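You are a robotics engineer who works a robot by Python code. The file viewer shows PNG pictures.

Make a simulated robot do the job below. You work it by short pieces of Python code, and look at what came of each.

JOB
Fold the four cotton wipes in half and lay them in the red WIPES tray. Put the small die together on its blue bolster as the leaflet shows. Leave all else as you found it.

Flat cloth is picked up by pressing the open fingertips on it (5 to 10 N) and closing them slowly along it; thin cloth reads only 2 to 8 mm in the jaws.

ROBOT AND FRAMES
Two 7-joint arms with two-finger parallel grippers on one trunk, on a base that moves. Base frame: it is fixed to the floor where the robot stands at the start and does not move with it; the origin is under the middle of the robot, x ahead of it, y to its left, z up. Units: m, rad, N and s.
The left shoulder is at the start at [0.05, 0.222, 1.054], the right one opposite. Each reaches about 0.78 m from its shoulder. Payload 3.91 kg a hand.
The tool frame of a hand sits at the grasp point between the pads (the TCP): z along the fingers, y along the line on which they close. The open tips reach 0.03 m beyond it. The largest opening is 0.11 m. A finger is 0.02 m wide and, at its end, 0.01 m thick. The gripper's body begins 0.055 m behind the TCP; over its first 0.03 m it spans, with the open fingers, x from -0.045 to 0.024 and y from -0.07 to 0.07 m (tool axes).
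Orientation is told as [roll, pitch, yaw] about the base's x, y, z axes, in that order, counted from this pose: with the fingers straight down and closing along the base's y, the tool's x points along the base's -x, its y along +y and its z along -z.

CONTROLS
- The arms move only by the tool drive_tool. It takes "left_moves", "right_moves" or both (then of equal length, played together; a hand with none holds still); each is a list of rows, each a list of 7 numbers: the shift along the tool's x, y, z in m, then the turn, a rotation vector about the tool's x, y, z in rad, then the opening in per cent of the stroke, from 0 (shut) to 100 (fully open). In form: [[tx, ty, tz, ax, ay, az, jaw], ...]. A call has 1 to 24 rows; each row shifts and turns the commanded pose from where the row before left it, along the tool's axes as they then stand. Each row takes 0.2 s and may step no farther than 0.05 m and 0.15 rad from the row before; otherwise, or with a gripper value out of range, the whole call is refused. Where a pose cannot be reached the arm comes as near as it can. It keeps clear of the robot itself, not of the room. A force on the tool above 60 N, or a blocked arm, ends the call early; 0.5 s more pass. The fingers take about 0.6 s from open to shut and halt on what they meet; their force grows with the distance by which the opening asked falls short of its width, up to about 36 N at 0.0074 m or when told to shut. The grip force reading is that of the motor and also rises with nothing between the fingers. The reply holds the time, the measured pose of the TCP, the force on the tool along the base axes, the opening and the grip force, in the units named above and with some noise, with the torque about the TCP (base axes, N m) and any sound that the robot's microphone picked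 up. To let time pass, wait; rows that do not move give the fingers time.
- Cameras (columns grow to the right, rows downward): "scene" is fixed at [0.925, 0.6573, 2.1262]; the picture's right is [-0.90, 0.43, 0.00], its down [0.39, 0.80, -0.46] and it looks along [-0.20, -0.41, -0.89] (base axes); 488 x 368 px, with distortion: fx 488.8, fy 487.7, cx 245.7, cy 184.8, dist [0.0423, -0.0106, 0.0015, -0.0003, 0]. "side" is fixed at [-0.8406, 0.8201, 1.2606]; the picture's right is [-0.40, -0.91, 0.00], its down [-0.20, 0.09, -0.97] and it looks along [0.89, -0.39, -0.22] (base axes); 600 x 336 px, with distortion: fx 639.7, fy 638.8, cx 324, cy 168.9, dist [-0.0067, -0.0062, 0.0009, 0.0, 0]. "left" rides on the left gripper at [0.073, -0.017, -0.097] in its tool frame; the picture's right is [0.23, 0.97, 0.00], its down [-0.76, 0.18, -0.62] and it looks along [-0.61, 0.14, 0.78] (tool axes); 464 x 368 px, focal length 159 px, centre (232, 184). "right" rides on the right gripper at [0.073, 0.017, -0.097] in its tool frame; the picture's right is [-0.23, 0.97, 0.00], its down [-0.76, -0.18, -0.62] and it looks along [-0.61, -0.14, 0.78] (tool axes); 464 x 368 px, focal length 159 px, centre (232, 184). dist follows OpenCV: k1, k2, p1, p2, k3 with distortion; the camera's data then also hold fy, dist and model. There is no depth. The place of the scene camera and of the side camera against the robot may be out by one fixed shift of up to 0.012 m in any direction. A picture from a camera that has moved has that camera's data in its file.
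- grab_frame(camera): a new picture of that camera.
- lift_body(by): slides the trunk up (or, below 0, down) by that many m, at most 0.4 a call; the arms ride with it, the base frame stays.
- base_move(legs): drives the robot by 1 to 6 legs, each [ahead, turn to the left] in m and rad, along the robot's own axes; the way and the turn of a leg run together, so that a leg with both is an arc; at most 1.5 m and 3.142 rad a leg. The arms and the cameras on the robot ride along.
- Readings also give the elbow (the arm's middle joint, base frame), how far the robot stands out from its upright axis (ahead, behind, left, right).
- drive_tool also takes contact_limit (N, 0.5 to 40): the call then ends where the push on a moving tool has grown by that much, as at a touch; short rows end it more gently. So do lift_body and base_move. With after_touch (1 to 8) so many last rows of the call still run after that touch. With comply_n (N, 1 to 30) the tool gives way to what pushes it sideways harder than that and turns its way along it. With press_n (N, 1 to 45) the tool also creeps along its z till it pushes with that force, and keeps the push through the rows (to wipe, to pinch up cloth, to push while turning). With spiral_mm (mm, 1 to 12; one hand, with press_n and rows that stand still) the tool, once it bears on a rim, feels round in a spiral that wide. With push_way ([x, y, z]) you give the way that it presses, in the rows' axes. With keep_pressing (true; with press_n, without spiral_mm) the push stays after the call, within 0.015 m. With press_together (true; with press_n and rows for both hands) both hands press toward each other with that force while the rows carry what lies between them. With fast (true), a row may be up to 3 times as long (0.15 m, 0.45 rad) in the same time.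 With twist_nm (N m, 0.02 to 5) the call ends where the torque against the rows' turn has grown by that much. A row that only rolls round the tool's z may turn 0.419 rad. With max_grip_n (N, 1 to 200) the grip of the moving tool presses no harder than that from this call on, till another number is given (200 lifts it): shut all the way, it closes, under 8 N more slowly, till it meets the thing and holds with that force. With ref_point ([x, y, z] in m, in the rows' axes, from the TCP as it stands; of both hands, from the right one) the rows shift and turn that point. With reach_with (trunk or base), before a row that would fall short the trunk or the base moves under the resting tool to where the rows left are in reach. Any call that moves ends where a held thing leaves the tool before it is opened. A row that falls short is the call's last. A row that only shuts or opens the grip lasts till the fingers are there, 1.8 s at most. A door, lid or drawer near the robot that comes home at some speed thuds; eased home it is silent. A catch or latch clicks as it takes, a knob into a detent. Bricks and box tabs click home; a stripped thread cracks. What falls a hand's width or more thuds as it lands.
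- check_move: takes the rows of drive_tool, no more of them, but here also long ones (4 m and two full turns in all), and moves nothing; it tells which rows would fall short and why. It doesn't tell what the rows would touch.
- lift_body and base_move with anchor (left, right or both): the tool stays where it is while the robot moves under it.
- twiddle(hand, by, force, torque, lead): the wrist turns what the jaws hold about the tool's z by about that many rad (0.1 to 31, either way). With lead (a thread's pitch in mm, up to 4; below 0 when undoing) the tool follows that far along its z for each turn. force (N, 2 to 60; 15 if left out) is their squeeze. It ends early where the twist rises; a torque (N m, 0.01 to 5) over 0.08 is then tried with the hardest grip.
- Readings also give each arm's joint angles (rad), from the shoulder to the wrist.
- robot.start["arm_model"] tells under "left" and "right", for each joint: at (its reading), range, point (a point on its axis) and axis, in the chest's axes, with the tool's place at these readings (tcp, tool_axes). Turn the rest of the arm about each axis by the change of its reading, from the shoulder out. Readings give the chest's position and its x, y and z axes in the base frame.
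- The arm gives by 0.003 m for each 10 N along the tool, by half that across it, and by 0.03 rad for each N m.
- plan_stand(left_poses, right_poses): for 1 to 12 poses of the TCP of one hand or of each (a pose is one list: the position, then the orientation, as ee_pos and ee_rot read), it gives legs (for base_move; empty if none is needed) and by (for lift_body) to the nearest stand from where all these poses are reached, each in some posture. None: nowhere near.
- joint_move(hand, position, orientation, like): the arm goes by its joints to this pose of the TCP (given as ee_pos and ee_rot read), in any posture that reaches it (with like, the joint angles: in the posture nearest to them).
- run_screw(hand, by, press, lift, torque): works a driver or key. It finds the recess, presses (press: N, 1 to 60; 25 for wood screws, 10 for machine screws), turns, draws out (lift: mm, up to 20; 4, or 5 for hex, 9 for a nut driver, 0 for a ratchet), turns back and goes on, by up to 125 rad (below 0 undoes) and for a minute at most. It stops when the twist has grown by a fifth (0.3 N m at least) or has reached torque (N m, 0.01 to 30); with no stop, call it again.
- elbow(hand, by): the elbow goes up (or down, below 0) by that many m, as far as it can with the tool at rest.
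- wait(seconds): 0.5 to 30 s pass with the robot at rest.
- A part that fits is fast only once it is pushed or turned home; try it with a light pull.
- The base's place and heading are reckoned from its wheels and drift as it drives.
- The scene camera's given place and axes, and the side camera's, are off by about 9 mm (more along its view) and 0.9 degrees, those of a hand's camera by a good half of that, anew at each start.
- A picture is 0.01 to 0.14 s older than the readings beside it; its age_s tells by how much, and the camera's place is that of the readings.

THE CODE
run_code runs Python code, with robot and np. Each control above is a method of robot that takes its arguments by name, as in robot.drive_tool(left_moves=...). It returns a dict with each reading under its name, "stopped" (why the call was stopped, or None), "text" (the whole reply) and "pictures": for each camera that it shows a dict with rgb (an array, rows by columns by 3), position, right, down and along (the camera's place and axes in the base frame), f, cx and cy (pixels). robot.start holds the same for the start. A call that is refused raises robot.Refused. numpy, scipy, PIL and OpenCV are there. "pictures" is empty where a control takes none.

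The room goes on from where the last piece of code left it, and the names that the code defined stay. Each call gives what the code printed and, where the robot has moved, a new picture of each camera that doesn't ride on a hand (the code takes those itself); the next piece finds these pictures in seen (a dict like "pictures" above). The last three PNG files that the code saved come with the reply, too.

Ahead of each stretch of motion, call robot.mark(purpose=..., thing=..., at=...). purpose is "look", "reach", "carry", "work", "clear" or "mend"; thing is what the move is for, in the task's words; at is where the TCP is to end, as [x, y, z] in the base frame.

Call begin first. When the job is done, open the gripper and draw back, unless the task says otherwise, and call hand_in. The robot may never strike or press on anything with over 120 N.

Request:
begin()

```text
The code runs in /workdir/runs/start0.
clock: 0.0
left_ee_pos: [0.3863, 0.1148, 1.0256]
left_ee_rot: [0.002, 0.002, -0.002]
left_force: [0.0, 0.0, 0.0]
left_wrist_torque: [0.0, 0.0, 0.0]
left_grip_width: 0.1099
left_grip_force: 0.0
left_joint angles: [2.068, 0.614, -1.632, 1.831, -1.117, 1.686, -1.913]
left_elbow: [0.274, 0.377, 1.174]
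right_ee_pos: [0.312, -0.1406, 1.0131]
right_ee_rot: [-0.002, 0.002, -0.005]
right_force: [0.0, 0.0, 0.0]
right_wrist_torque: [0.0, 0.0, 0.0]
right_grip_width: 0.1099
right_grip_force: 0.0
right_joint angles: [2.025, 0.784, -1.499, 2.154, -1.08, 1.712, -1.719]
right_elbow: [0.251, -0.418, 1.154]
trunk travel left (down, up): [-0.296, 0.187]
robot x, y, heading: [-0.0038, 0.001, -0.003]
stands out: [0.43, 0.29, 0.44, 0.48]
chest position: [-0.0, 0.0, 1.0537]
chest axes: [[1.0, 0.0, 0.0], [0.0, 1.0, 0.0], [0.0, 0.0, 1.0]]
at 0 s; pictures: scene, side
```

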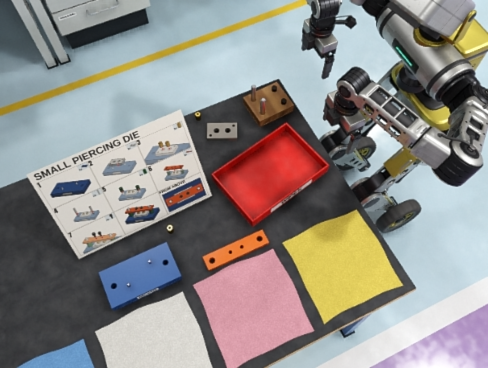

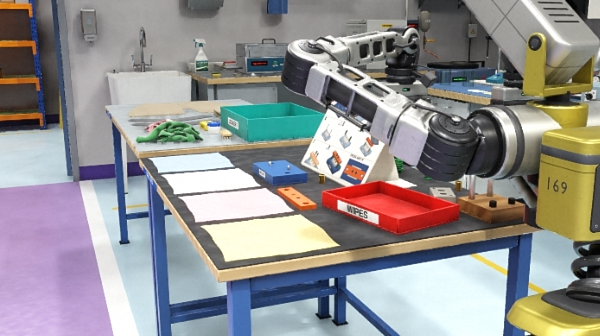

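```python
from PIL import Image
import cv2, json
print(robot.start.keys())
for k,v in robot.start.items():
    if k not in('pictures','text'): print(k,v)
for c,p in robot.start['pictures'].items():
    print(c,{k:v for k,v in p.items() if k!='rgb'},p['rgb'].shape)
def save(img,name,s=1,box=None):
    im=Image.fromarray(np.asarray(img).astype(np.uint8))
    if box: im=im.crop(box)
    if s!=1: im=im.resize((int(im.width*s),int(im.height*s)),Image.BICUBIC)
    im.save(name)
save(robot.start['pictures']['scene']['rgb'],'a.png',3)
save(robot.start['pictures']['side']['rgb'],'b.png',2.5)
save(robot.start['pictures']['scene']['rgb'],'c.png',6,(15,100,225,270))
```

```text
dict_keys(['stopped', 'text', 'clock', 'left_ee_pos', 'left_ee_rot', 'left_force', 'left_wrist_torque', 'left_grip_width', 'left_grip_force', 'left_joint angles', 'left_elbow', 'right_ee_pos', 'right_ee_rot', 'right_force', 'right_wrist_torque', 'right_grip_width', 'right_grip_force', 'right_joint angles', 'right_elbow', 'trunk travel left (down, up)', 'robot x, y, heading', 'stands out', 'chest position', 'chest axes', 'pictures', 'arm_model'])
stopped None
clock 0.0
left_ee_pos [0.3863, 0.1148, 1.0256]
left_ee_rot [0.002, 0.002, -0.002]
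left_force [0.0, 0.0, 0.0]
left_wrist_torque [0.0, 0.0, 0.0]
left_grip_width 0.1099
left_grip_force 0.0
left_joint angles [2.068, 0.614, -1.632, 1.831, -1.117, 1.686, -1.913]
left_elbow [0.274, 0.377, 1.174]
right_ee_pos [0.312, -0.1406, 1.0131]
right_ee_rot [-0.002, 0.002, -0.005]
right_force [0.0, 0.0, 0.0]
right_wrist_torque [0.0, 0.0, 0.0]
right_grip_width 0.1099
right_grip_force 0.0
right_joint angles [2.025, 0.784, -1.499, 2.154, -1.08, 1.712, -1.719]
right_elbow [0.251, -0.418, 1.154]
trunk travel left (down, up) [-0.296, 0.187]
robot x, y, heading [-0.0038, 0.001, -0.003]
stands out [0.43, 0.29, 0.44, 0.48]
chest position [-0.0, 0.0, 1.0537]
chest axes [[1.0, 0.0, 0.0], [0.0, 1.0, 0.0], [0.0, 0.0, 1.0]]
arm_model {'left': {'at': [2.06839, 0.61366, -1.63136, 1.83015, -1.11736, 1.68634, -1.91236], 'range': [[-1.15192, 2.96706], [-0.40143, 2.56563], [-2.56563, 2.56563], [0.03491, 2.51327], [-2.86234, 2.86234], [-2.00713, 2.00713], [-3.00197, 3.00197]], 'point': [[0.05, 0.1578, 0.0], [0.05, 0.2222, 0.0], [0.1141, 0.2737, 0.0348], [0.2745, 0.3773, 0.1205], [0.3217, 0.298, 0.1397], [0.3867, 0.1146, 0.162], [0.3866, 0.1146, 0.107]], 'axis': [[0.0, -1.0, 0.0], [-0.4773, 0.0, 0.8788], [-0.7184, -0.5759, -0.3902], [0.4458, 0.0495, -0.8938], [-0.332, 0.9364, -0.1137], [0.9426, 0.334, -0.0015], [0.002, -0.001, 1.0]], 'slides': [False, False, False, False, False, False, False], 'tcp': [0.3863, 0.1148, -0.028], 'tool_axes': [[-1.0, 0.001, 0.002], [0.001, 1.0, 0.001], [-0.002, 0.001, -1.0]]}, 'right': {'at': [2.02476, 0.784, -1.49976, 2.15443, -1.08088, 1.71252, -1.71967], 'range': [[-1.15192, 2.96706], [-0.40143, 2.56563], [-2.56563, 2.56563], [0.03491, 2.51327], [-2.86234, 2.86234], [-2.00713, 2.00713], [-3.00197, 3.00197]], 'point': [[0.05, -0.1578, 0.0], [0.05, -0.2222, 0.0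], [0.1068, -0.2853, 0.0277], [0.2514, -0.4182, 0.0999], [0.2827, -0.3321, 0.1221], [0.3123, -0.1404, 0.1494], [0.3122, -0.1405, 0.0944]], 'axis': [[0.0, -1.0, 0.0], [0.4385, 0.0, -0.8987], [0.6364, -0.7061, 0.3105], [-0.4825, -0.0503, 0.8745], [0.1515, 0.9785, 0.1399], [-0.9883, 0.1528, 0.0016], [-0.0017, -0.0011, -1.0]], 'slides': [False, False, False, False, False, False, False], 'tcp': [0.312, -0.1406, -0.0406], 'tool_axes': [[-1.0, 0.0046, 0.0017], [0.0046, 1.0, -0.0011], [-0.0017, -0.0011, -1.0]]}}
scene {'position': array([0.925 , 0.6573, 2.1262]), 'right': array([-0.9008,  0.4342,  0.    ]), 'down': array([ 0.3865,  0.8018, -0.4558]), 'along': array([-0.1979, -0.4106, -0.8901]), 'f': 488.8, 'cx': 245.7, 'cy': 184.8, 'fy': 487.7, 'dist': array([ 0.0423, -0.0106,  0.0015, -0.0003,  0.    ]), 'model': 'radial', 'age_s': 0.065} (368, 488, 3)
right {'position': array([ 0.2388, -0.1233,  1.1107]), 'right': array([ 0.2307,  0.973 , -0.0011]), 'down': array([ 0.7618, -0.1798,  0.6225]), 'along': array([ 0.6055, -0.1444, -0.7827]), 'f': 158.8, 'cx': 232.0, 'cy': 184.0, 'age_s': 0.031} (368, 464, 3)
left {'position': array([0.3138, 0.0978, 1.123 ]), 'right': array([-0.2271,  0.9739,  0.0013]), 'down': array([0.7626, 0.1769, 0.6222]), 'along': array([ 0.6057,  0.1423, -0.7828]), 'f': 158.8, 'cx': 232.0, 'cy': 184.0, 'age_s': 0.026} (368, 464, 3)
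side {'position': array([-0.8406,  0.8201,  1.2606]), 'right': array([-0.4049, -0.9143,  0.    ]), 'down': array([-0.2042,  0.0904, -0.9747]), 'along': array([ 0.8913, -0.3947, -0.2233]), 'f': 639.7, 'cx': 324.0, 'cy': 168.9, 'fy': 638.8, 'dist': array([-0.0067, -0.0062,  0.0009,  0.    ,  0.    ]), 'model': 'radial', 'age_s': 0.113} (336, 600, 3)
at 0 s; pictures: a.png, b.png, c.png
```

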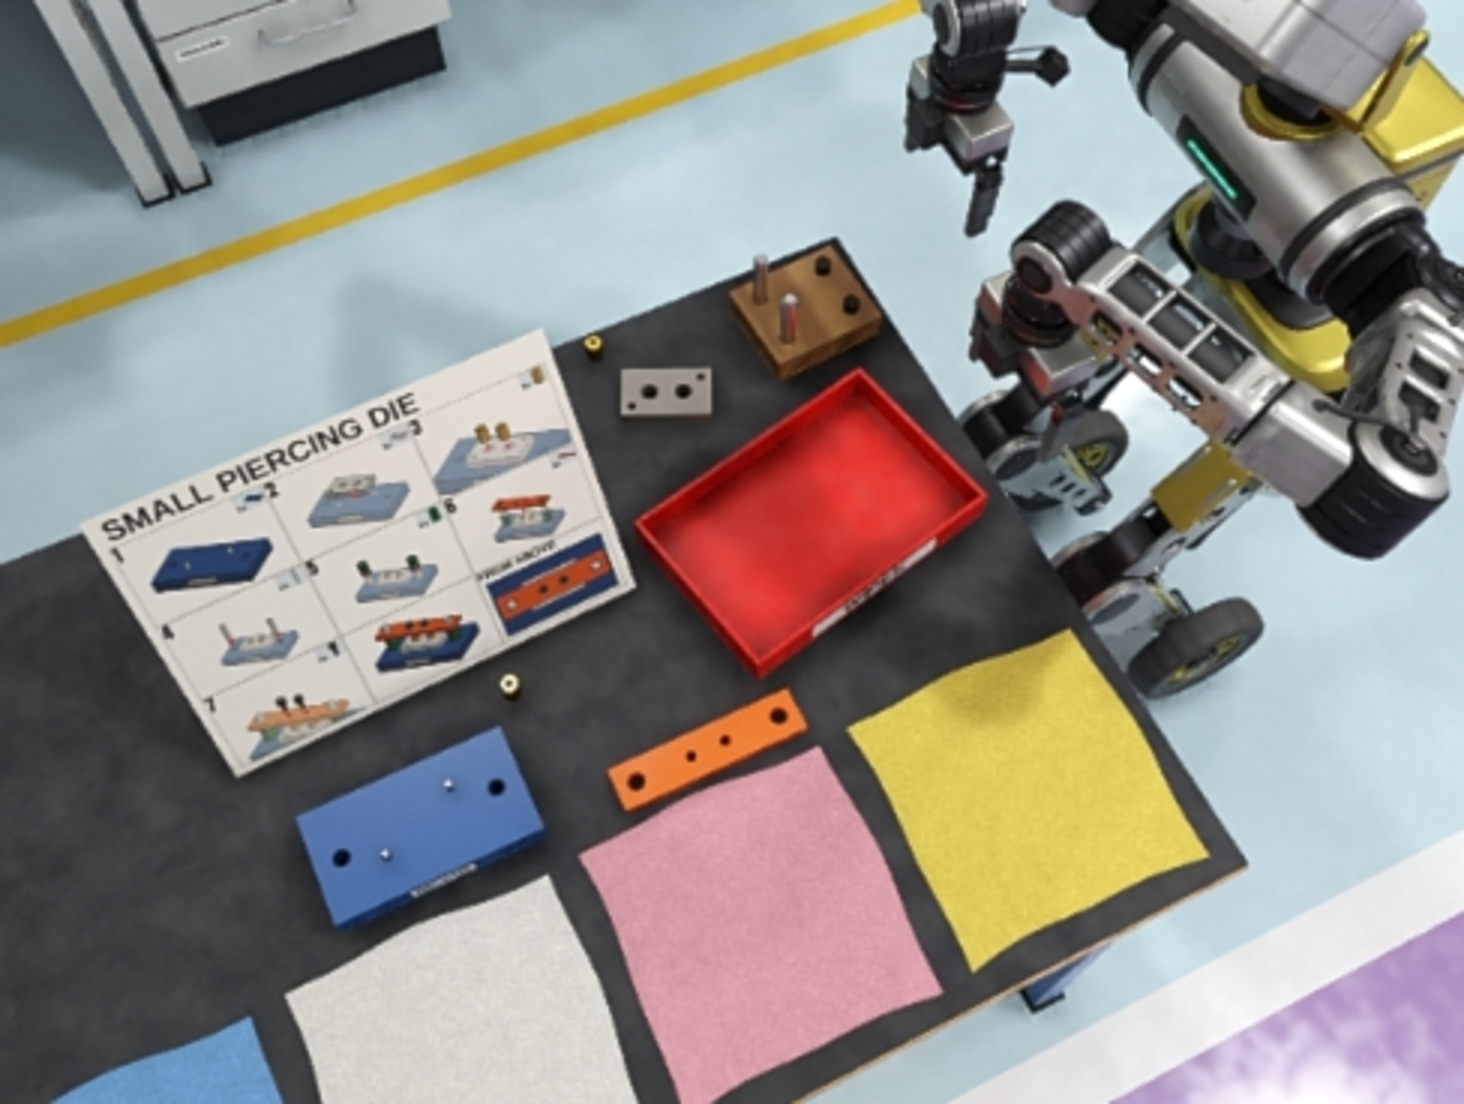

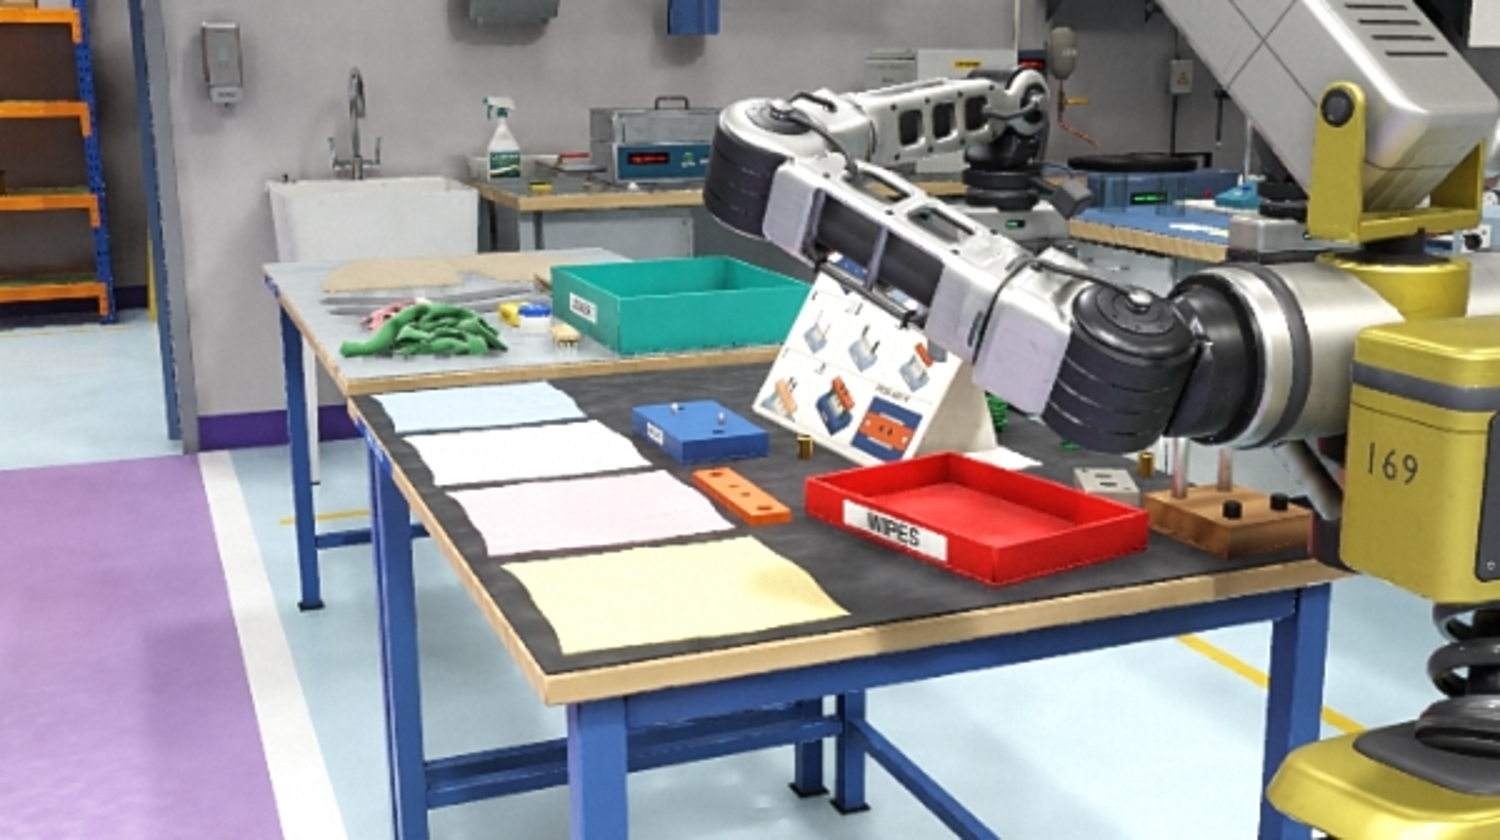

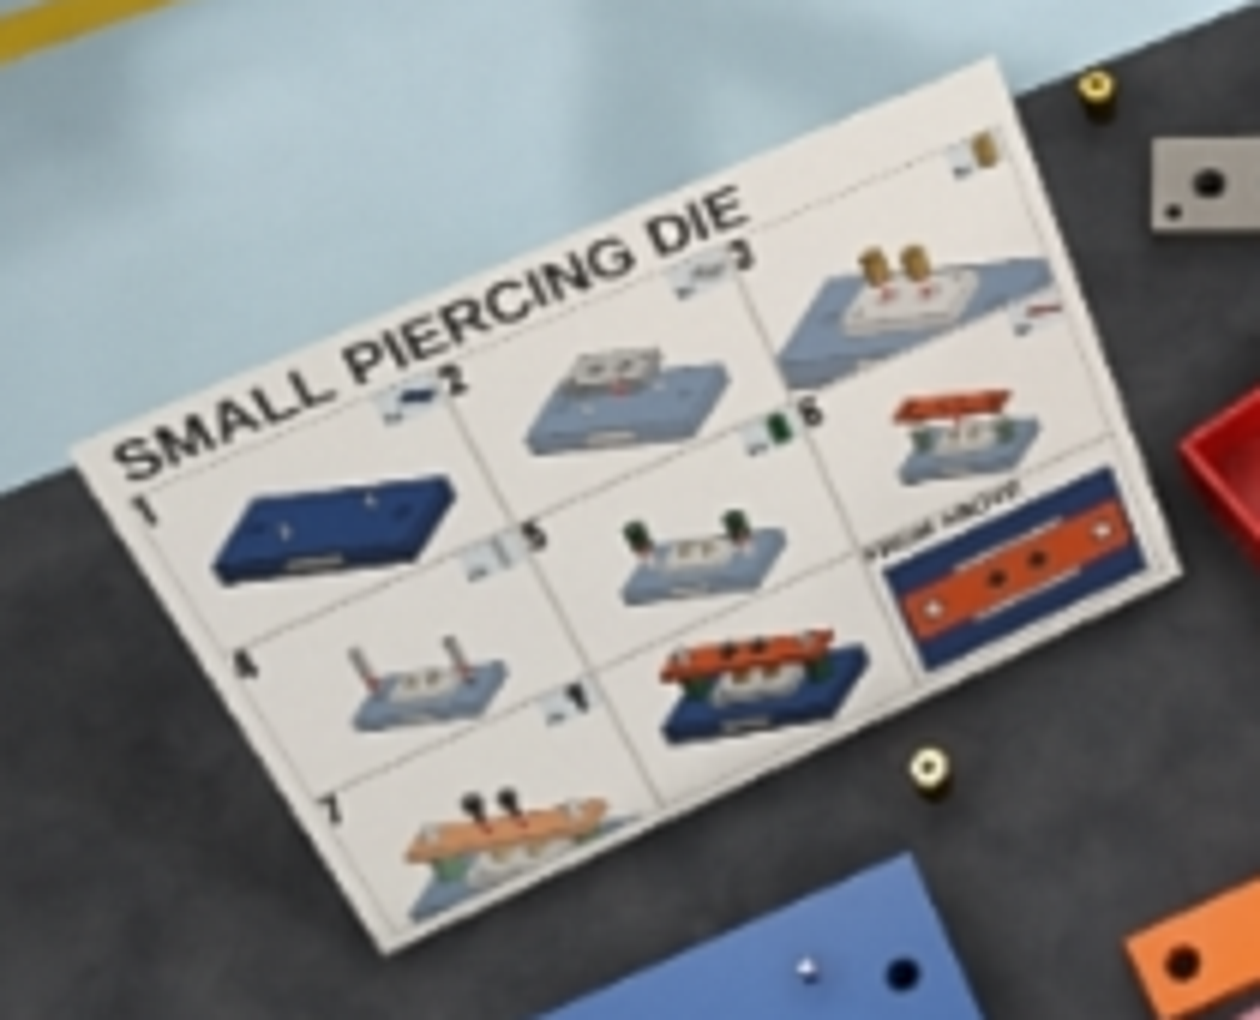

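```python
def grab(c,n=1):
    ims=[]
    for i in range(n):
        r=robot.grab_frame(camera=c)
        p=r['pictures'][c]
        ims.append(p['rgb'].astype(np.float32))
    p=dict(p); p['rgb']=np.mean(ims,0).round().astype(np.uint8)
    return p
P0={c:grab(c,6) for c in ['scene','side','left','right']}
save(P0['left']['rgb'],'a.png',3)
save(P0['right']['rgb'],'b.png',3)
save(P0['side']['rgb'],'c.png',5,(240,100,560,250))
```

```text
at 0 s; pictures: a.png, b.png, c.png
```

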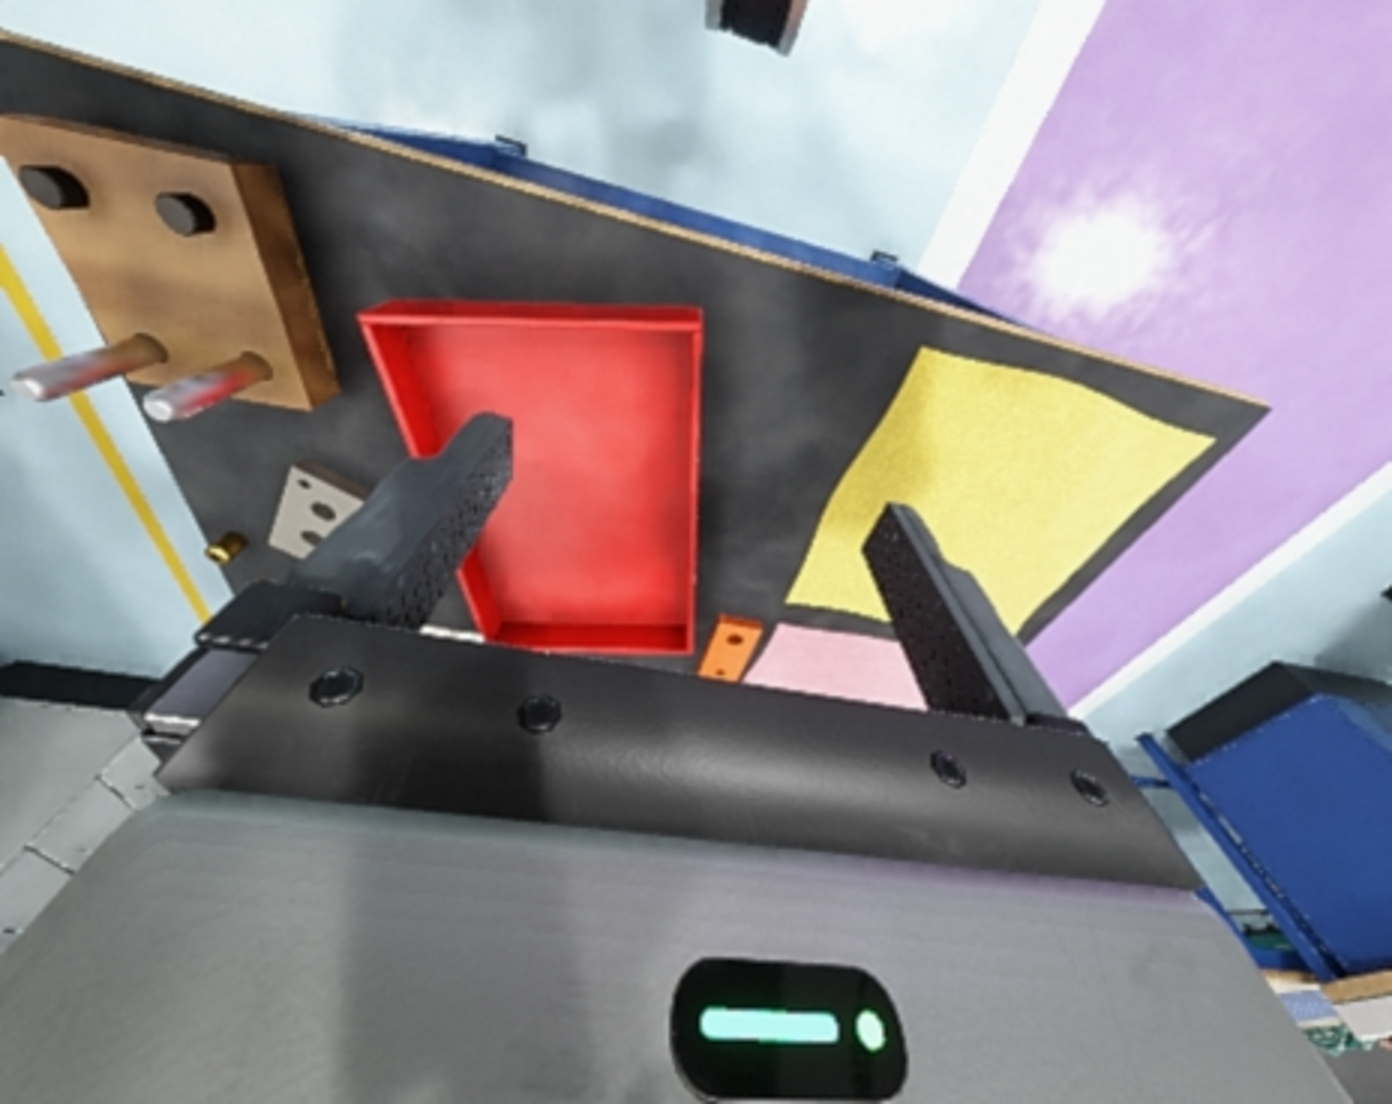

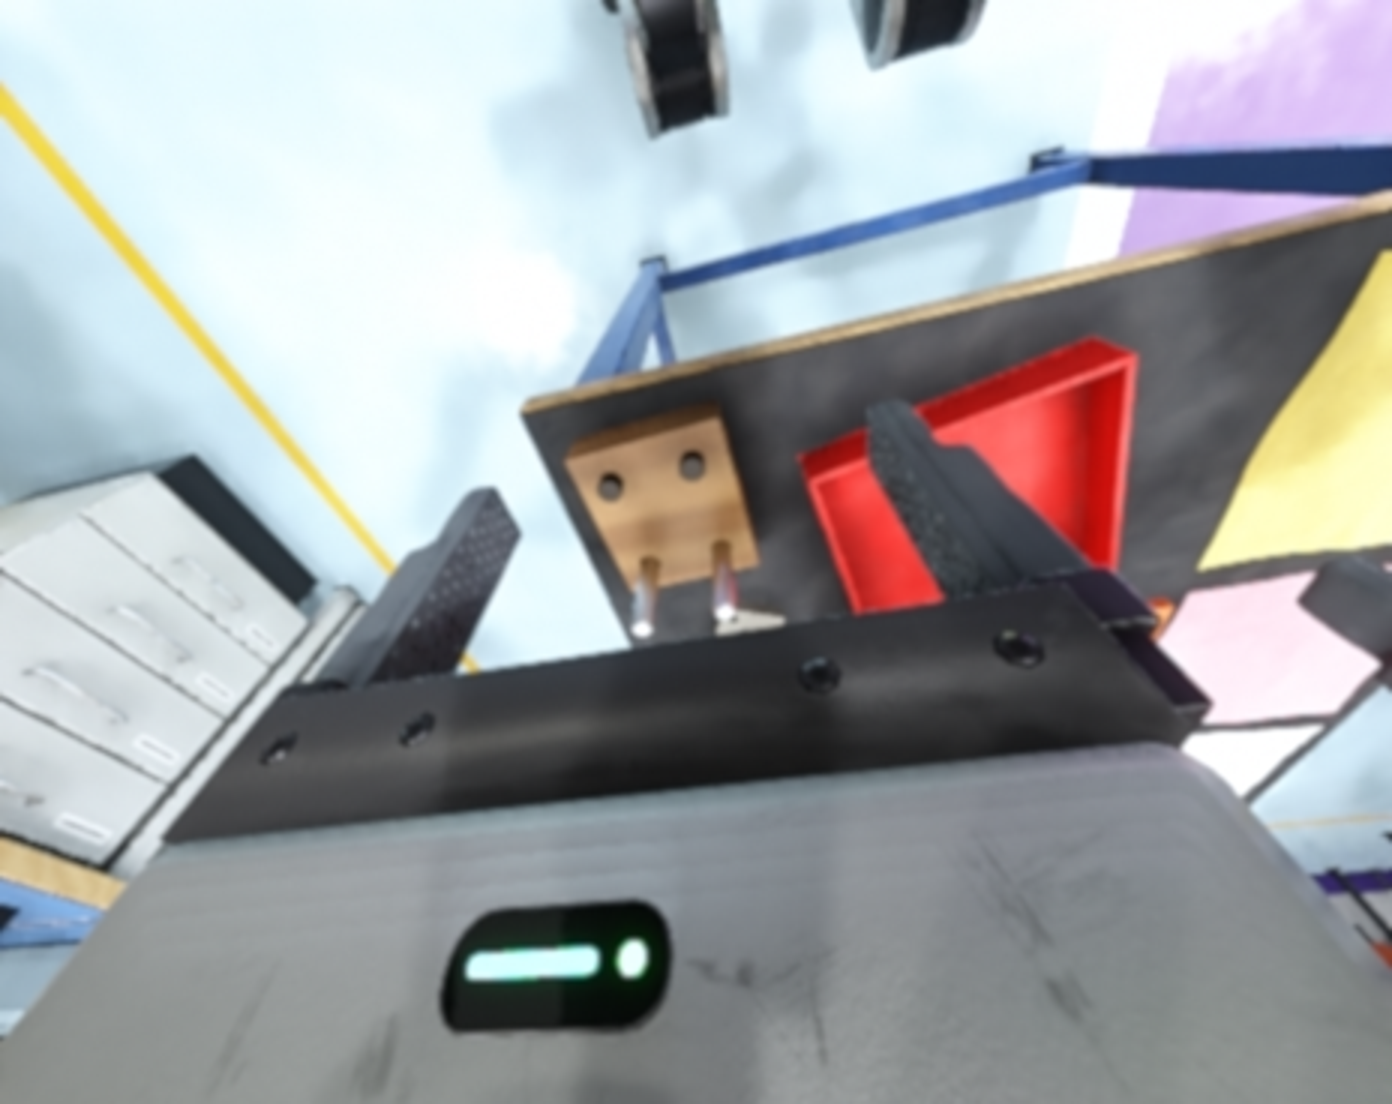

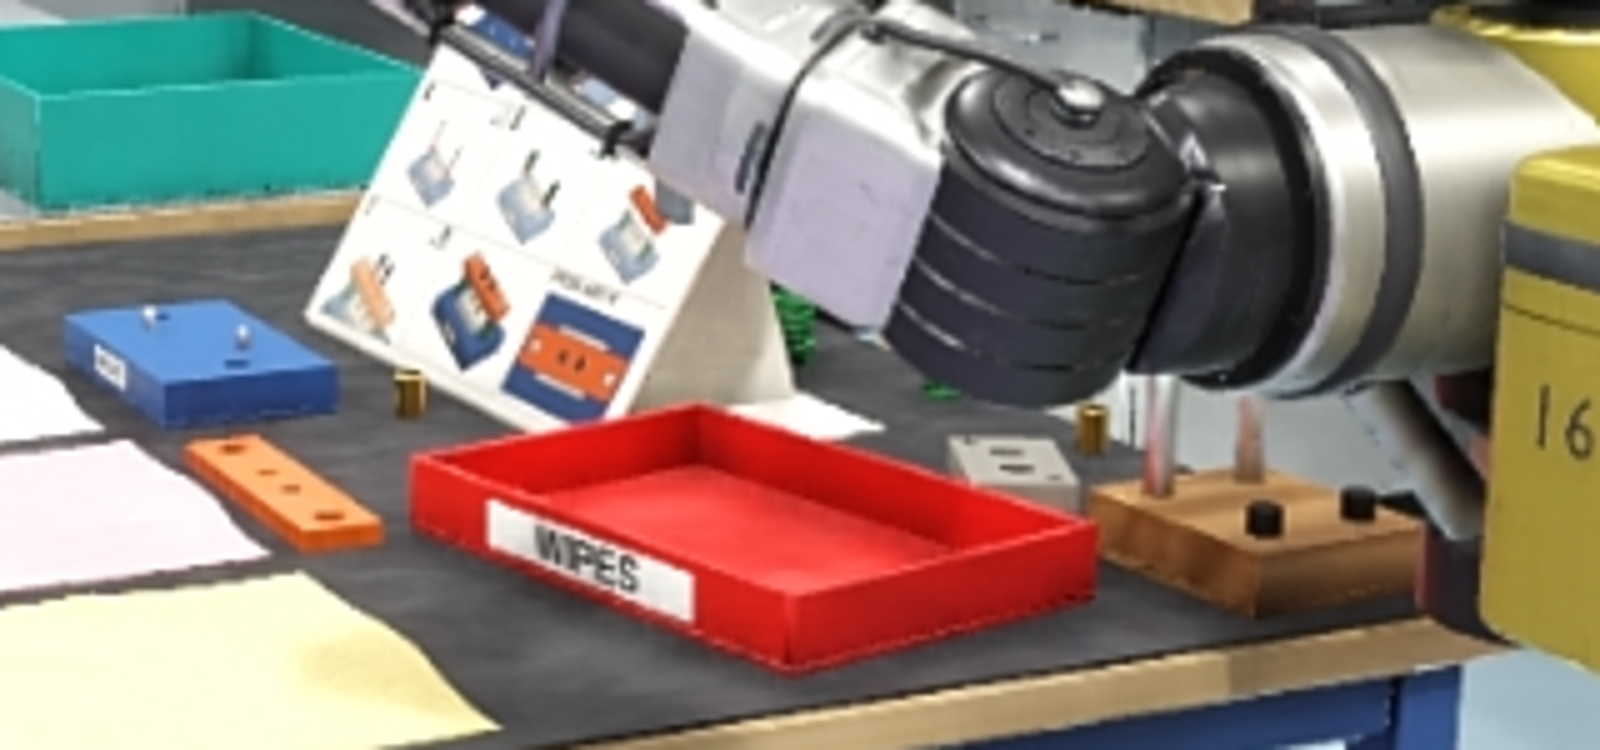

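```python
from scipy.spatial.transform import Rotation as Rot
from scipy.optimize import least_squares
np.set_printoptions(precision=4,suppress=True,linewidth=160)
def Kd(p):
    K=np.array([[p['f'],0,p['cx']],[0,p.get('fy',p['f']),p['cy']],[0,0,1.]])
    d=np.array(p.get('dist',np.zeros(5)),float)
    return K,d
def Rc(p):
    M=np.array([p['right'],p['down'],p['along']],float).T
    U,S,Vt=np.linalg.svd(M); return U@Vt
def ray(p,uv):
    K,d=Kd(p)
    xy=cv2.undistortPoints(np.array(uv,float).reshape(-1,1,2),K,d).reshape(-1,2)
    v=np.c_[xy,np.ones(len(xy))]@Rc(p).T
    v/=np.linalg.norm(v,axis=1)[:,None]
    return v if np.ndim(uv)>1 else v[0]
def proj(p,X):
    K,d=Kd(p); X2=np.array(X,float).reshape(-1,3)
    Xc=(X2-p['position'])@Rc(p)
    uv=cv2.projectPoints(Xc,np.zeros(3),np.zeros(3),K,d)[0].reshape(-1,2)
    return uv if np.ndim(X)>1 else uv[0]
def onz(p,uv,z):
    v=ray(p,uv); o=np.array(p['position'])
    t=(z-o[2])/v[...,2]
    return o+v*np.array(t)[...,None]
def tri(obs):
    A=np.zeros((3,3));b=np.zeros(3)
    for p,uv in obs:
        v=ray(p,uv);M=np.eye(3)-np.outer(v,v);A+=M;b+=M@p['position']
    X=np.linalg.solve(A,b)
    return X,[np.round(proj(p,X)-uv,1) for p,uv in obs]
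def px(u,v,s,o=(0,0)): return np.array([(u+.5)/s-.5+o[0],(v+.5)/s-.5+o[1]])
sc,sd,L0,R0=P0['scene'],P0['side'],P0['left'],P0['right']
pts={
'tab_nl':[(sc,px(1247,865,3)),(sd,px(548,676,2.5)),(L0,px(1270,407,3))],
'tab_nr':[(sc,px(836,237,3)),(R0,px(523,411,3))],
'y_nl':[(sc,px(1209,856,3)),(sd,px(563,653,2.5)),(L0,px(1215,438,3))],
'y_nr':[(sc,px(1071,629,3)),(sd,px(850,613,2.5)),(L0,px(922,348,3)),(R0,px(1381,252,3))],
'y_fr':[(sc,px(848,730,3)),(sd,px(750,537,2.5)),(L0,px(786,603,3)),(R0,px(1198,571,3))],
'y_fl':[(sc,px(974,971,3)),(sd,px(502,566,2.5))],
'p_nr':[(sc,px(820,746,3)),(sd,px(735,528,2.5)),(L0,px(779,624,3))],
'p_fr':[(sc,px(580,856,3)),(sd,px(665,470,2.5))],
'tray_nl':[(sc,px(987,495,3)),(sd,px(790,597,5,(240,100))),(L0,px(702,320,3)),(R0,px(1137,357,3))],
'tray_nr':[(sc,px(861,368,3)),(sd,px(1096,521,5,(240,100))),(L0,px(360,318,3)),(R0,px(802,476,3))],
'tray_fl':[(sc,px(760,675,3)),(sd,px(411,458,5,(240,100))),(L0,px(693,652,3))],
'tray_fr':[(sc,px(636,523,3)),(sd,px(698,404,5,(240,100)))],
'leaf_bl':[(sc,px(238,777,3)),(sd,px(306,318,5,(240,100)))],
'bol_fl':[(sc,px(337,922,3)),(sd,px(66,315,5,(240,100)))],
'bol_fr':[(sc,px(297,817,3)),(sd,px(230,299,5,(240,100)))],
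'bol_nr':[(sc,px(499,726,3)),(sd,px(337,370,5,(240,100)))],
'bol_nl':[(sc,px(545,826,3)),(sd,px(163,387,5,(240,100)))],
'bush1':[(sc,px(510,683,3)),(sd,px(409,373,5,(240,100)))],
'bush2':[(sc,px(593,343,3)),(sd,px(1091,409,5,(240,100))),(L0,px(218,552,3))],
'pil1':[(sc,px(790,299,3)),(L0,px(160,407,3)),(R0,px(725,613,3))],
'pil2':[(sc,px(761,260,3)),(L0,px(28,388,3)),(R0,px(643,630,3))],
'pun1':[(sc,px(852,302,3)),(sd,px(1265,506,5,(240,100))),(L0,px(178,213,3)),(R0,px(692,466,3))],
'pun2':[(sc,px(823,263,3)),(sd,px(1358,490,5,(240,100))),(L0,px(40,186,3)),(R0,px(610,488,3))],
}
for k,o in pts.items():
    X,e=tri(o);print(k,X,e)
```

```text
tab_nl [0.344  0.5301 0.7829] [array([-0.6, -0.1]), array([-2.4, -2.4]), array([-1.2, -2.8])]
tab_nr [ 0.3421 -0.2825  0.779 ] [array([1. , 1.4]), array([-2.2,  1.7])]
y_nl [0.3727 0.5087 0.7878] [array([-0.6, -0.1]), array([-1.8, -1.8]), array([-0.6, -2.2])]
y_nr [0.3641 0.2569 0.787 ] [array([-0.3, -0.3]), array([-3.3, -0.9]), array([-3.1, -3.2]), array([ 3.1, -0.6])]
y_fr [0.6127 0.2522 0.7858] [array([-0.3, -1.3]), array([-2.9, -0.5]), array([-1.8, -1.2]), array([ 1.3, -0.4])]
y_fl [0.6173 0.5023 0.7842] [array([-0.5, -1.5]), array([-1.7,  0.4])]
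p_nr [0.6429 0.2565 0.787 ] [array([ 0.4, -1.3]), array([-2.8, -0.3]), array([-1.3, -0.7])]
p_fr [0.893  0.2487 0.785 ] [array([-0.5, -3.2]), array([-2.9,  0.9])]
tray_nl [0.3759 0.1062 0.8237] [array([0.6, 0.4]), array([-3.6, -0.8]), array([-5.4, -2.2]), array([ 1. , -1.5])]
tray_nr [ 0.4174 -0.0902  0.8199] [array([0.4, 0.3]), array([-4. ,  1.7]), array([-8. , -4.7]), array([0.4, 1.2])]
tray_fl [0.6668 0.1723 0.8211] [array([ 0.3, -3.2]), array([-4.6,  1. ]), array([-1.4, -0.4])]
tray_fr [ 0.7089 -0.0307  0.8202] [array([-0.2, -2.3]), array([-2.2,  1.2])]
leaf_bl [1.1541 0.0346 0.7858] [array([-0.4, -3.8]), array([-2.9,  1.2])]
bol_fl [1.1103 0.2181 0.8144] [array([-0.5, -3.3]), array([-2.6,  0.8])]
bol_fr [1.1119 0.1069 0.8135] [array([-0.5, -4.3]), array([-3.3,  1.3])]
bol_nr [0.914  0.1075 0.8092] [array([-0.3, -2.7]), array([-2.3,  1. ])]
bol_nl [0.9121 0.2189 0.8108] [array([-0.4, -2.3]), array([-2.1,  0.7])]
bush1 [0.8882 0.0709 0.8093] [array([-0.3, -2.7]), array([-2.3,  1. ])]
bush2 [ 0.658  -0.2591  0.8023] [array([ 0.5, -0.4]), array([-3.4,  2.3]), array([-5.9,  0.3])]
pil1 [ 0.4705 -0.1592  0.8819] [array([0.2, 1.7]), array([-4.9, -0.2]), array([-0.2, -0.2])]
pil2 [ 0.4748 -0.2196  0.8811] [array([0.2, 1.4]), array([-4.3, -0.1]), array([-0.4, -0.1])]
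pun1 [ 0.3864 -0.1664  0.8262] [array([1. , 0.4]), array([-4.6,  2. ]), array([-9.4, -3.8]), array([-2.1,  0.6])]
pun2 [ 0.3904 -0.2276  0.8257] [array([1. , 0.4]), array([-4.5,  2.2]), array([-9.3, -3.3]), array([-2.9,  0.9])]
at 0 s; pictures: none, as the robot has not moved
```

```python
save(sc['rgb'],'a.png',6,(290,0,488,250))
save(sd['rgb'],'b.png',4,(300,0,600,336))
print('knee R',tri([(sc,px(1000,425,3)),(R0,px(680,70,3))]))
print('knee L',tri([(sc,px(1095,575,3)),(R0,px(915,10,3)),(L0,px(755,5,3))]))
for z in (0.08,0.1,0.12):
    print(z,'wheelL',onz(sc,px(1197,645,3),z),'wheelR',onz(sc,px(1090,450,3),z))
print('foot nl',tri([(sc,px(1043,1000,3)),(R0,px(1047,160,3)),(L0,px(884,262,3))]))
print('foot nr',tri([(R0,px(654,265,3)),(L0,px(511,146,3))]))
for n,uv in dict(fl=(310,606),f2=(810,790),f3=(850,808)).items(): print(n,onz(sd,px(*uv,2.5),0))
for n,uv in dict(tabfar=(350,397),spr1=(998,432),spr2=(1070,448),b_fl=(373,396),b_fr=(548,381),b_nr=(586,417),b_nl=(394,432),w_fl=(401,436),w_fr=(596,420),w_nr=(652,465),w_nl=(435,485)).items(): print(n,onz(sd,px(*uv,2.5),0.785))
for n,uv in dict(cab1=(215,145),cab2=(445,68),post=(155,203),post2=(200,187)).items(): print(n,onz(sc,px(*uv,3),0))
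```

```text
knee R (array([ 0.1633, -0.1233,  0.4843]), [array([0.6, 0.1]), array([-0.3,  1.2])])
knee L (array([0.1696, 0.1111, 0.454 ]), [array([-2.3,  2. ]), array([ 4.5, -1.5]), array([-3.1, -7.2])])
0.08 wheelL [-0.0897  0.1524  0.08  ] wheelR [-0.1286 -0.2123  0.08  ]
0.1 wheelL [-0.0798  0.1573  0.1   ] wheelR [-0.1183 -0.2038  0.1   ]
0.12 wheelL [-0.0699  0.1623  0.12  ] wheelR [-0.108  -0.1953  0.12  ]
foot nl (array([ 0.366 ,  0.4971, -0.0057]), [array([1.3, 0.3]), array([0.3, 0.2]), array([-1. ,  0.3])])
foot nr (array([ 0.3554, -0.2419, -0.0185]), [array([ 0.1, -0.9]), array([-0.3,  0.9])])
fl [2.9028 0.4518 0.    ]
f2 [ 1.5398 -0.2326  0.    ]
f3 [ 1.4485 -0.2675  0.    ]
tabfar [1.479 0.516 0.785]
spr1 [ 0.9112 -0.2219  0.785 ]
spr2 [ 0.7991 -0.2596  0.785 ]
b_fl [1.4726 0.4847 0.785 ]
b_fr [1.4771 0.2262 0.785 ]
b_nr [1.2143 0.243  0.785 ]
b_nl [1.2296 0.4962 0.785 ]
w_fl [1.203  0.4918 0.785 ]
w_fr [1.191  0.2358 0.785 ]
w_nr [0.9287 0.244  0.785 ]
w_nl [0.9417 0.499  0.785 ]
cab1 [ 0.962  -1.5378  0.    ]
cab2 [ 0.502  -1.5376  0.    ]
post [ 1.1017 -1.4489  0.    ]
post2 [ 1.0167 -1.4508  0.    ]
at 0 s; pictures: a.png, b.png
```

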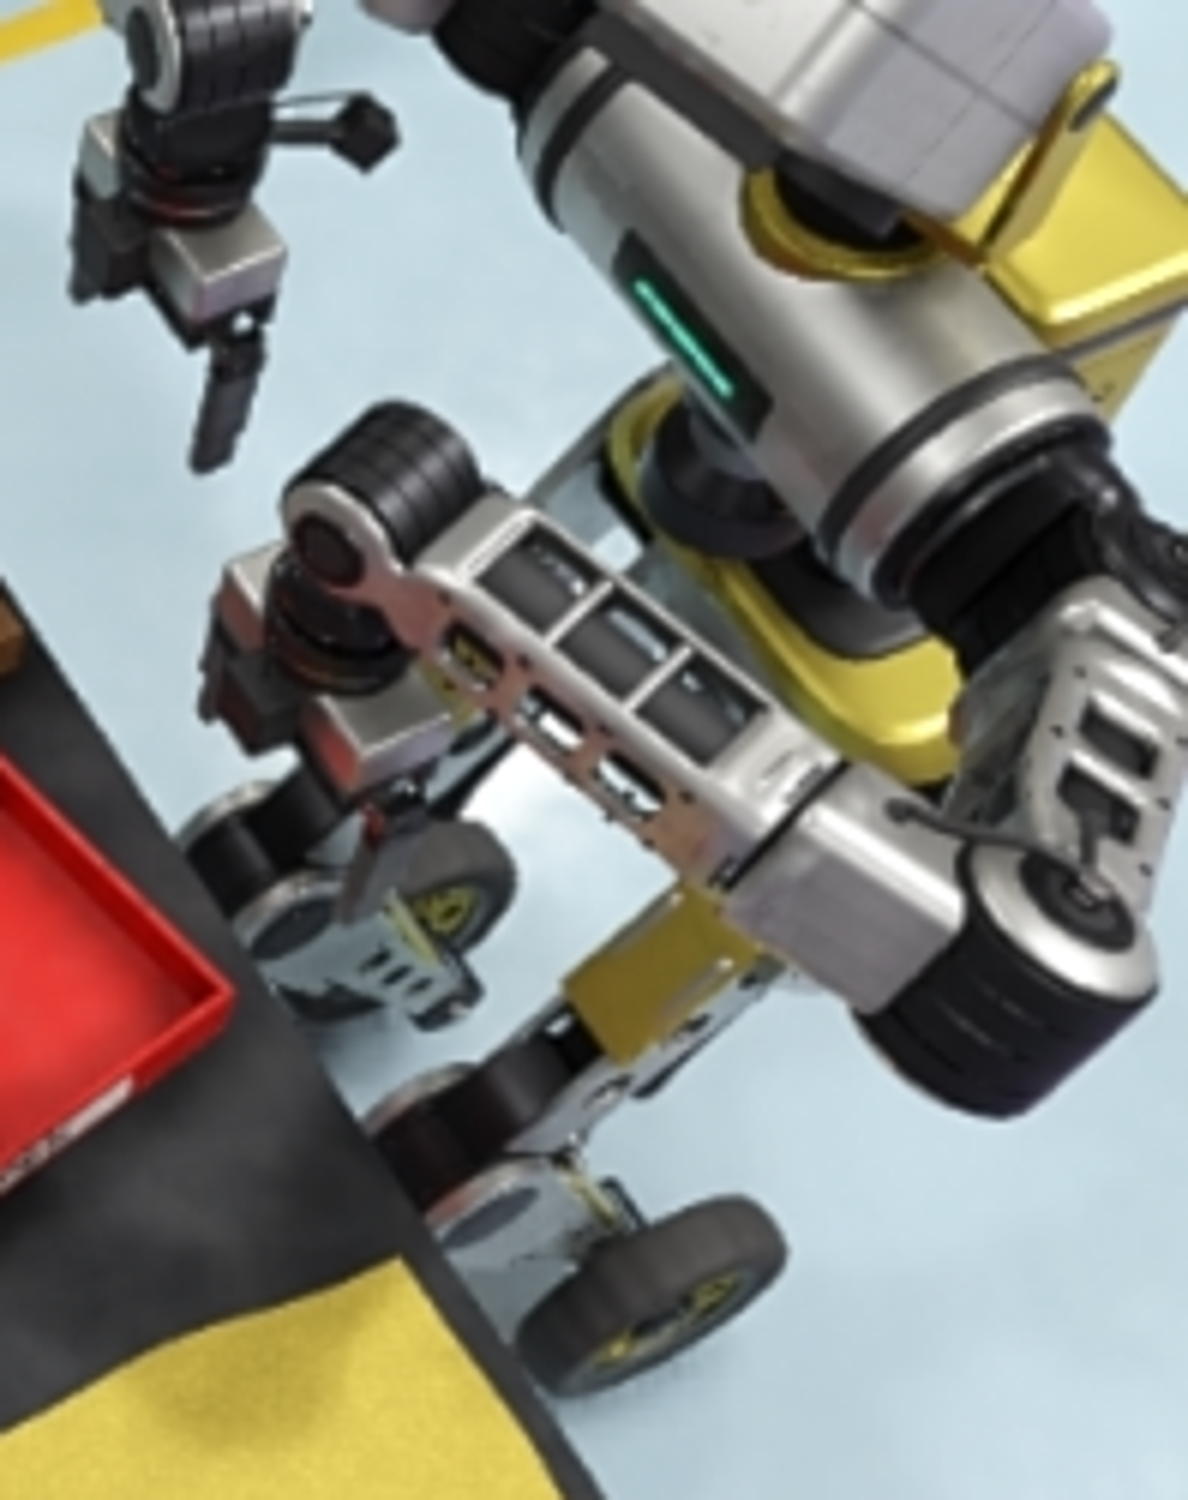

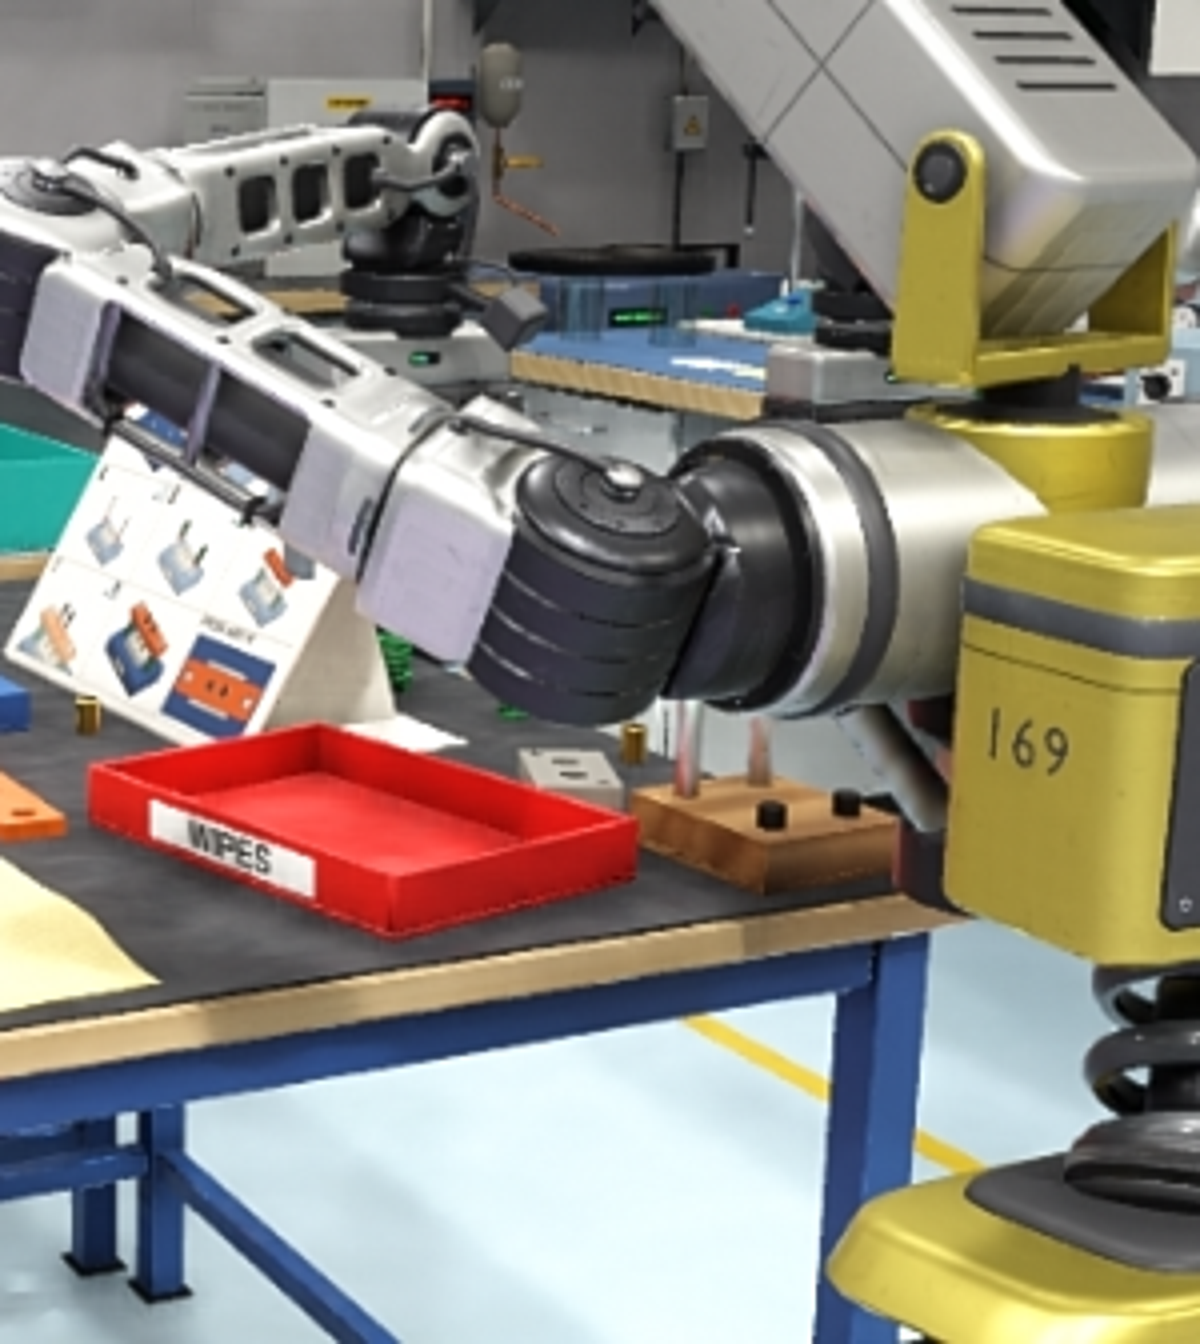

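```python
print('pelvis FL',tri([(sc,px(915,778,6,(290,0))),(sd,px(832,1270,4,(300,0)))]))
for z in (0.70,0.73,0.76): print(z,'pelvis FR',onz(sc,px(605,450,6,(290,0)),z),'mid',onz(sc,px(770,700,6,(290,0)),z))
for uv in [(1165,745),(1275,663),(1392,690),(1140,735),(1075,712),(1392,465)]: print(uv,onz(L0,px(*uv,3),0))
R00=np.diag([-1.,1,-1])
def rpy2R(r): return Rot.from_euler('xyz',r).as_matrix()@R00
def R2rpy(R): return Rot.from_matrix(R@R00).as_euler('xyz')
def Rv(v): return Rot.from_rotvec(np.array(v,float)).as_matrix()
def Rz(a): return Rv([0,0,a])
def Rx(a): return Rv([a,0,0])
def Ry(a): return Rv([0,a,0])
def logR(R): return Rot.from_matrix(R).as_rotvec()
D=np.pi/180
AM=robot.start['arm_model']
def fk(h,q):
    m=AM[h];R=np.eye(3);t=np.zeros(3);P=[]
    for i in range(7):
        a=np.array(m['axis'][i]);a=a/np.linalg.norm(a);p=np.array(m['point'][i])
        P.append(R@p+t)
        Ri=Rv(a*(q[i]-m['at'][i]));t=R@(p-Ri@p)+t;R=R@Ri
    T=np.array(m['tool_axes']).T;U,S,Vt=np.linalg.svd(T);T=U@Vt
    return R@np.array(m['tcp'])+t,R@T,P
def ik(h,p,R,q0,w=0.003):
    lo,hi=np.array(AM[h]['range']).T
    def f(q):
        a,b,_=fk(h,q);return np.r_[a-p,0.2*logR(b@R.T),w*(q-q0)]
    s=least_squares(f,np.clip(q0,lo+.031,hi-.031),bounds=(lo+.03,hi-.03))
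    return s.x,np.linalg.norm(s.fun[:3]),np.linalg.norm(s.fun[3:6])/.2
S=dict(robot.start)
def upd(r):
    for k,v in r.items():
        if k not in('pictures',): S[k]=v
    return r
def pose(h): return np.array(S[h+'_ee_pos']),rpy2R(S[h+'_ee_rot'])
def row(p0,R0_,p1,R1,j): return list(map(float,np.r_[R0_.T@(p1-p0),logR(R0_.T@R1),j]))
# camera body
pl,Rl=pose('left');pr,Rr=pose('right')
print('cam body R (tool)',Rr.T@(onz(sc,px(365,130,6,(290,0)),1.118)-pr))
for lean in (0,4,8,12):
  for half in (0.095,0.105):
    RL=Rx(-lean*D)@Rz(90*D)@R00; RR=Rx(lean*D)@Rz(-90*D)@R00
    tl=np.array([.33,half,.85])-0.03*RL[:,2]; tr=np.array([.33,-half,.85])-0.03*RR[:,2]
    r=robot.check_move(left_moves=[row(pl,Rl,tl,RL,50)],right_moves=[row(pr,Rr,tr,RR,50)])
    print(lean,half,RL[:,0],RL[:,2],r['text'])
print(r.keys())
```

```text
pelvis FL (array([-0.0475,  0.1266,  0.7706]), [array([ 0., -0.]), array([-0.,  0.])])
0.7 pelvis FR [-0.0718 -0.1815  0.7   ] mid [-0.0551  0.0175  0.7   ]
0.73 pelvis FR [-0.0508 -0.1638  0.73  ] mid [-0.0345  0.031   0.73  ]
0.76 pelvis FR [-0.0299 -0.1462  0.76  ] mid [-0.0139  0.0444  0.76  ]
(1165, 745) [1.7737 2.574  0.    ]
(1275, 663) [1.2056 2.5016 0.    ]
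(1392, 690) [1.235  3.1087 0.    ]
(1140, 735) [1.73  2.401 0.   ]
(1075, 712) [1.6441 2.0031 0.    ]
(1392, 465) [0.4813 2.0162 0.    ]
cam body R (tool) [ 0.0962 -0.003  -0.1047]
0 0.095 [-0. -1.  0.] [ 0.  0. -1.] every row is in reach
0 0.105 [-0. -1.  0.] [ 0.  0. -1.] every row is in reach
4 0.095 [-0.     -0.9976  0.0698] [ 0.     -0.0698 -0.9976] every row is in reach
4 0.105 [-0.     -0.9976  0.0698] [ 0.     -0.0698 -0.9976] every row is in reach
8 0.095 [-0.     -0.9903  0.1392] [ 0.     -0.1392 -0.9903] every row is in reach
8 0.105 [-0.     -0.9903  0.1392] [ 0.     -0.1392 -0.9903] every row is in reach
12 0.095 [-0.     -0.9781  0.2079] [ 0.     -0.2079 -0.9781] every row is in reach
12 0.105 [-0.     -0.9781  0.2079] [ 0.     -0.2079 -0.9781] every row is in reach
dict_keys(['stopped', 'text', 'every row is in reach', 'pictures'])
at 0 s; pictures: scene, side
```

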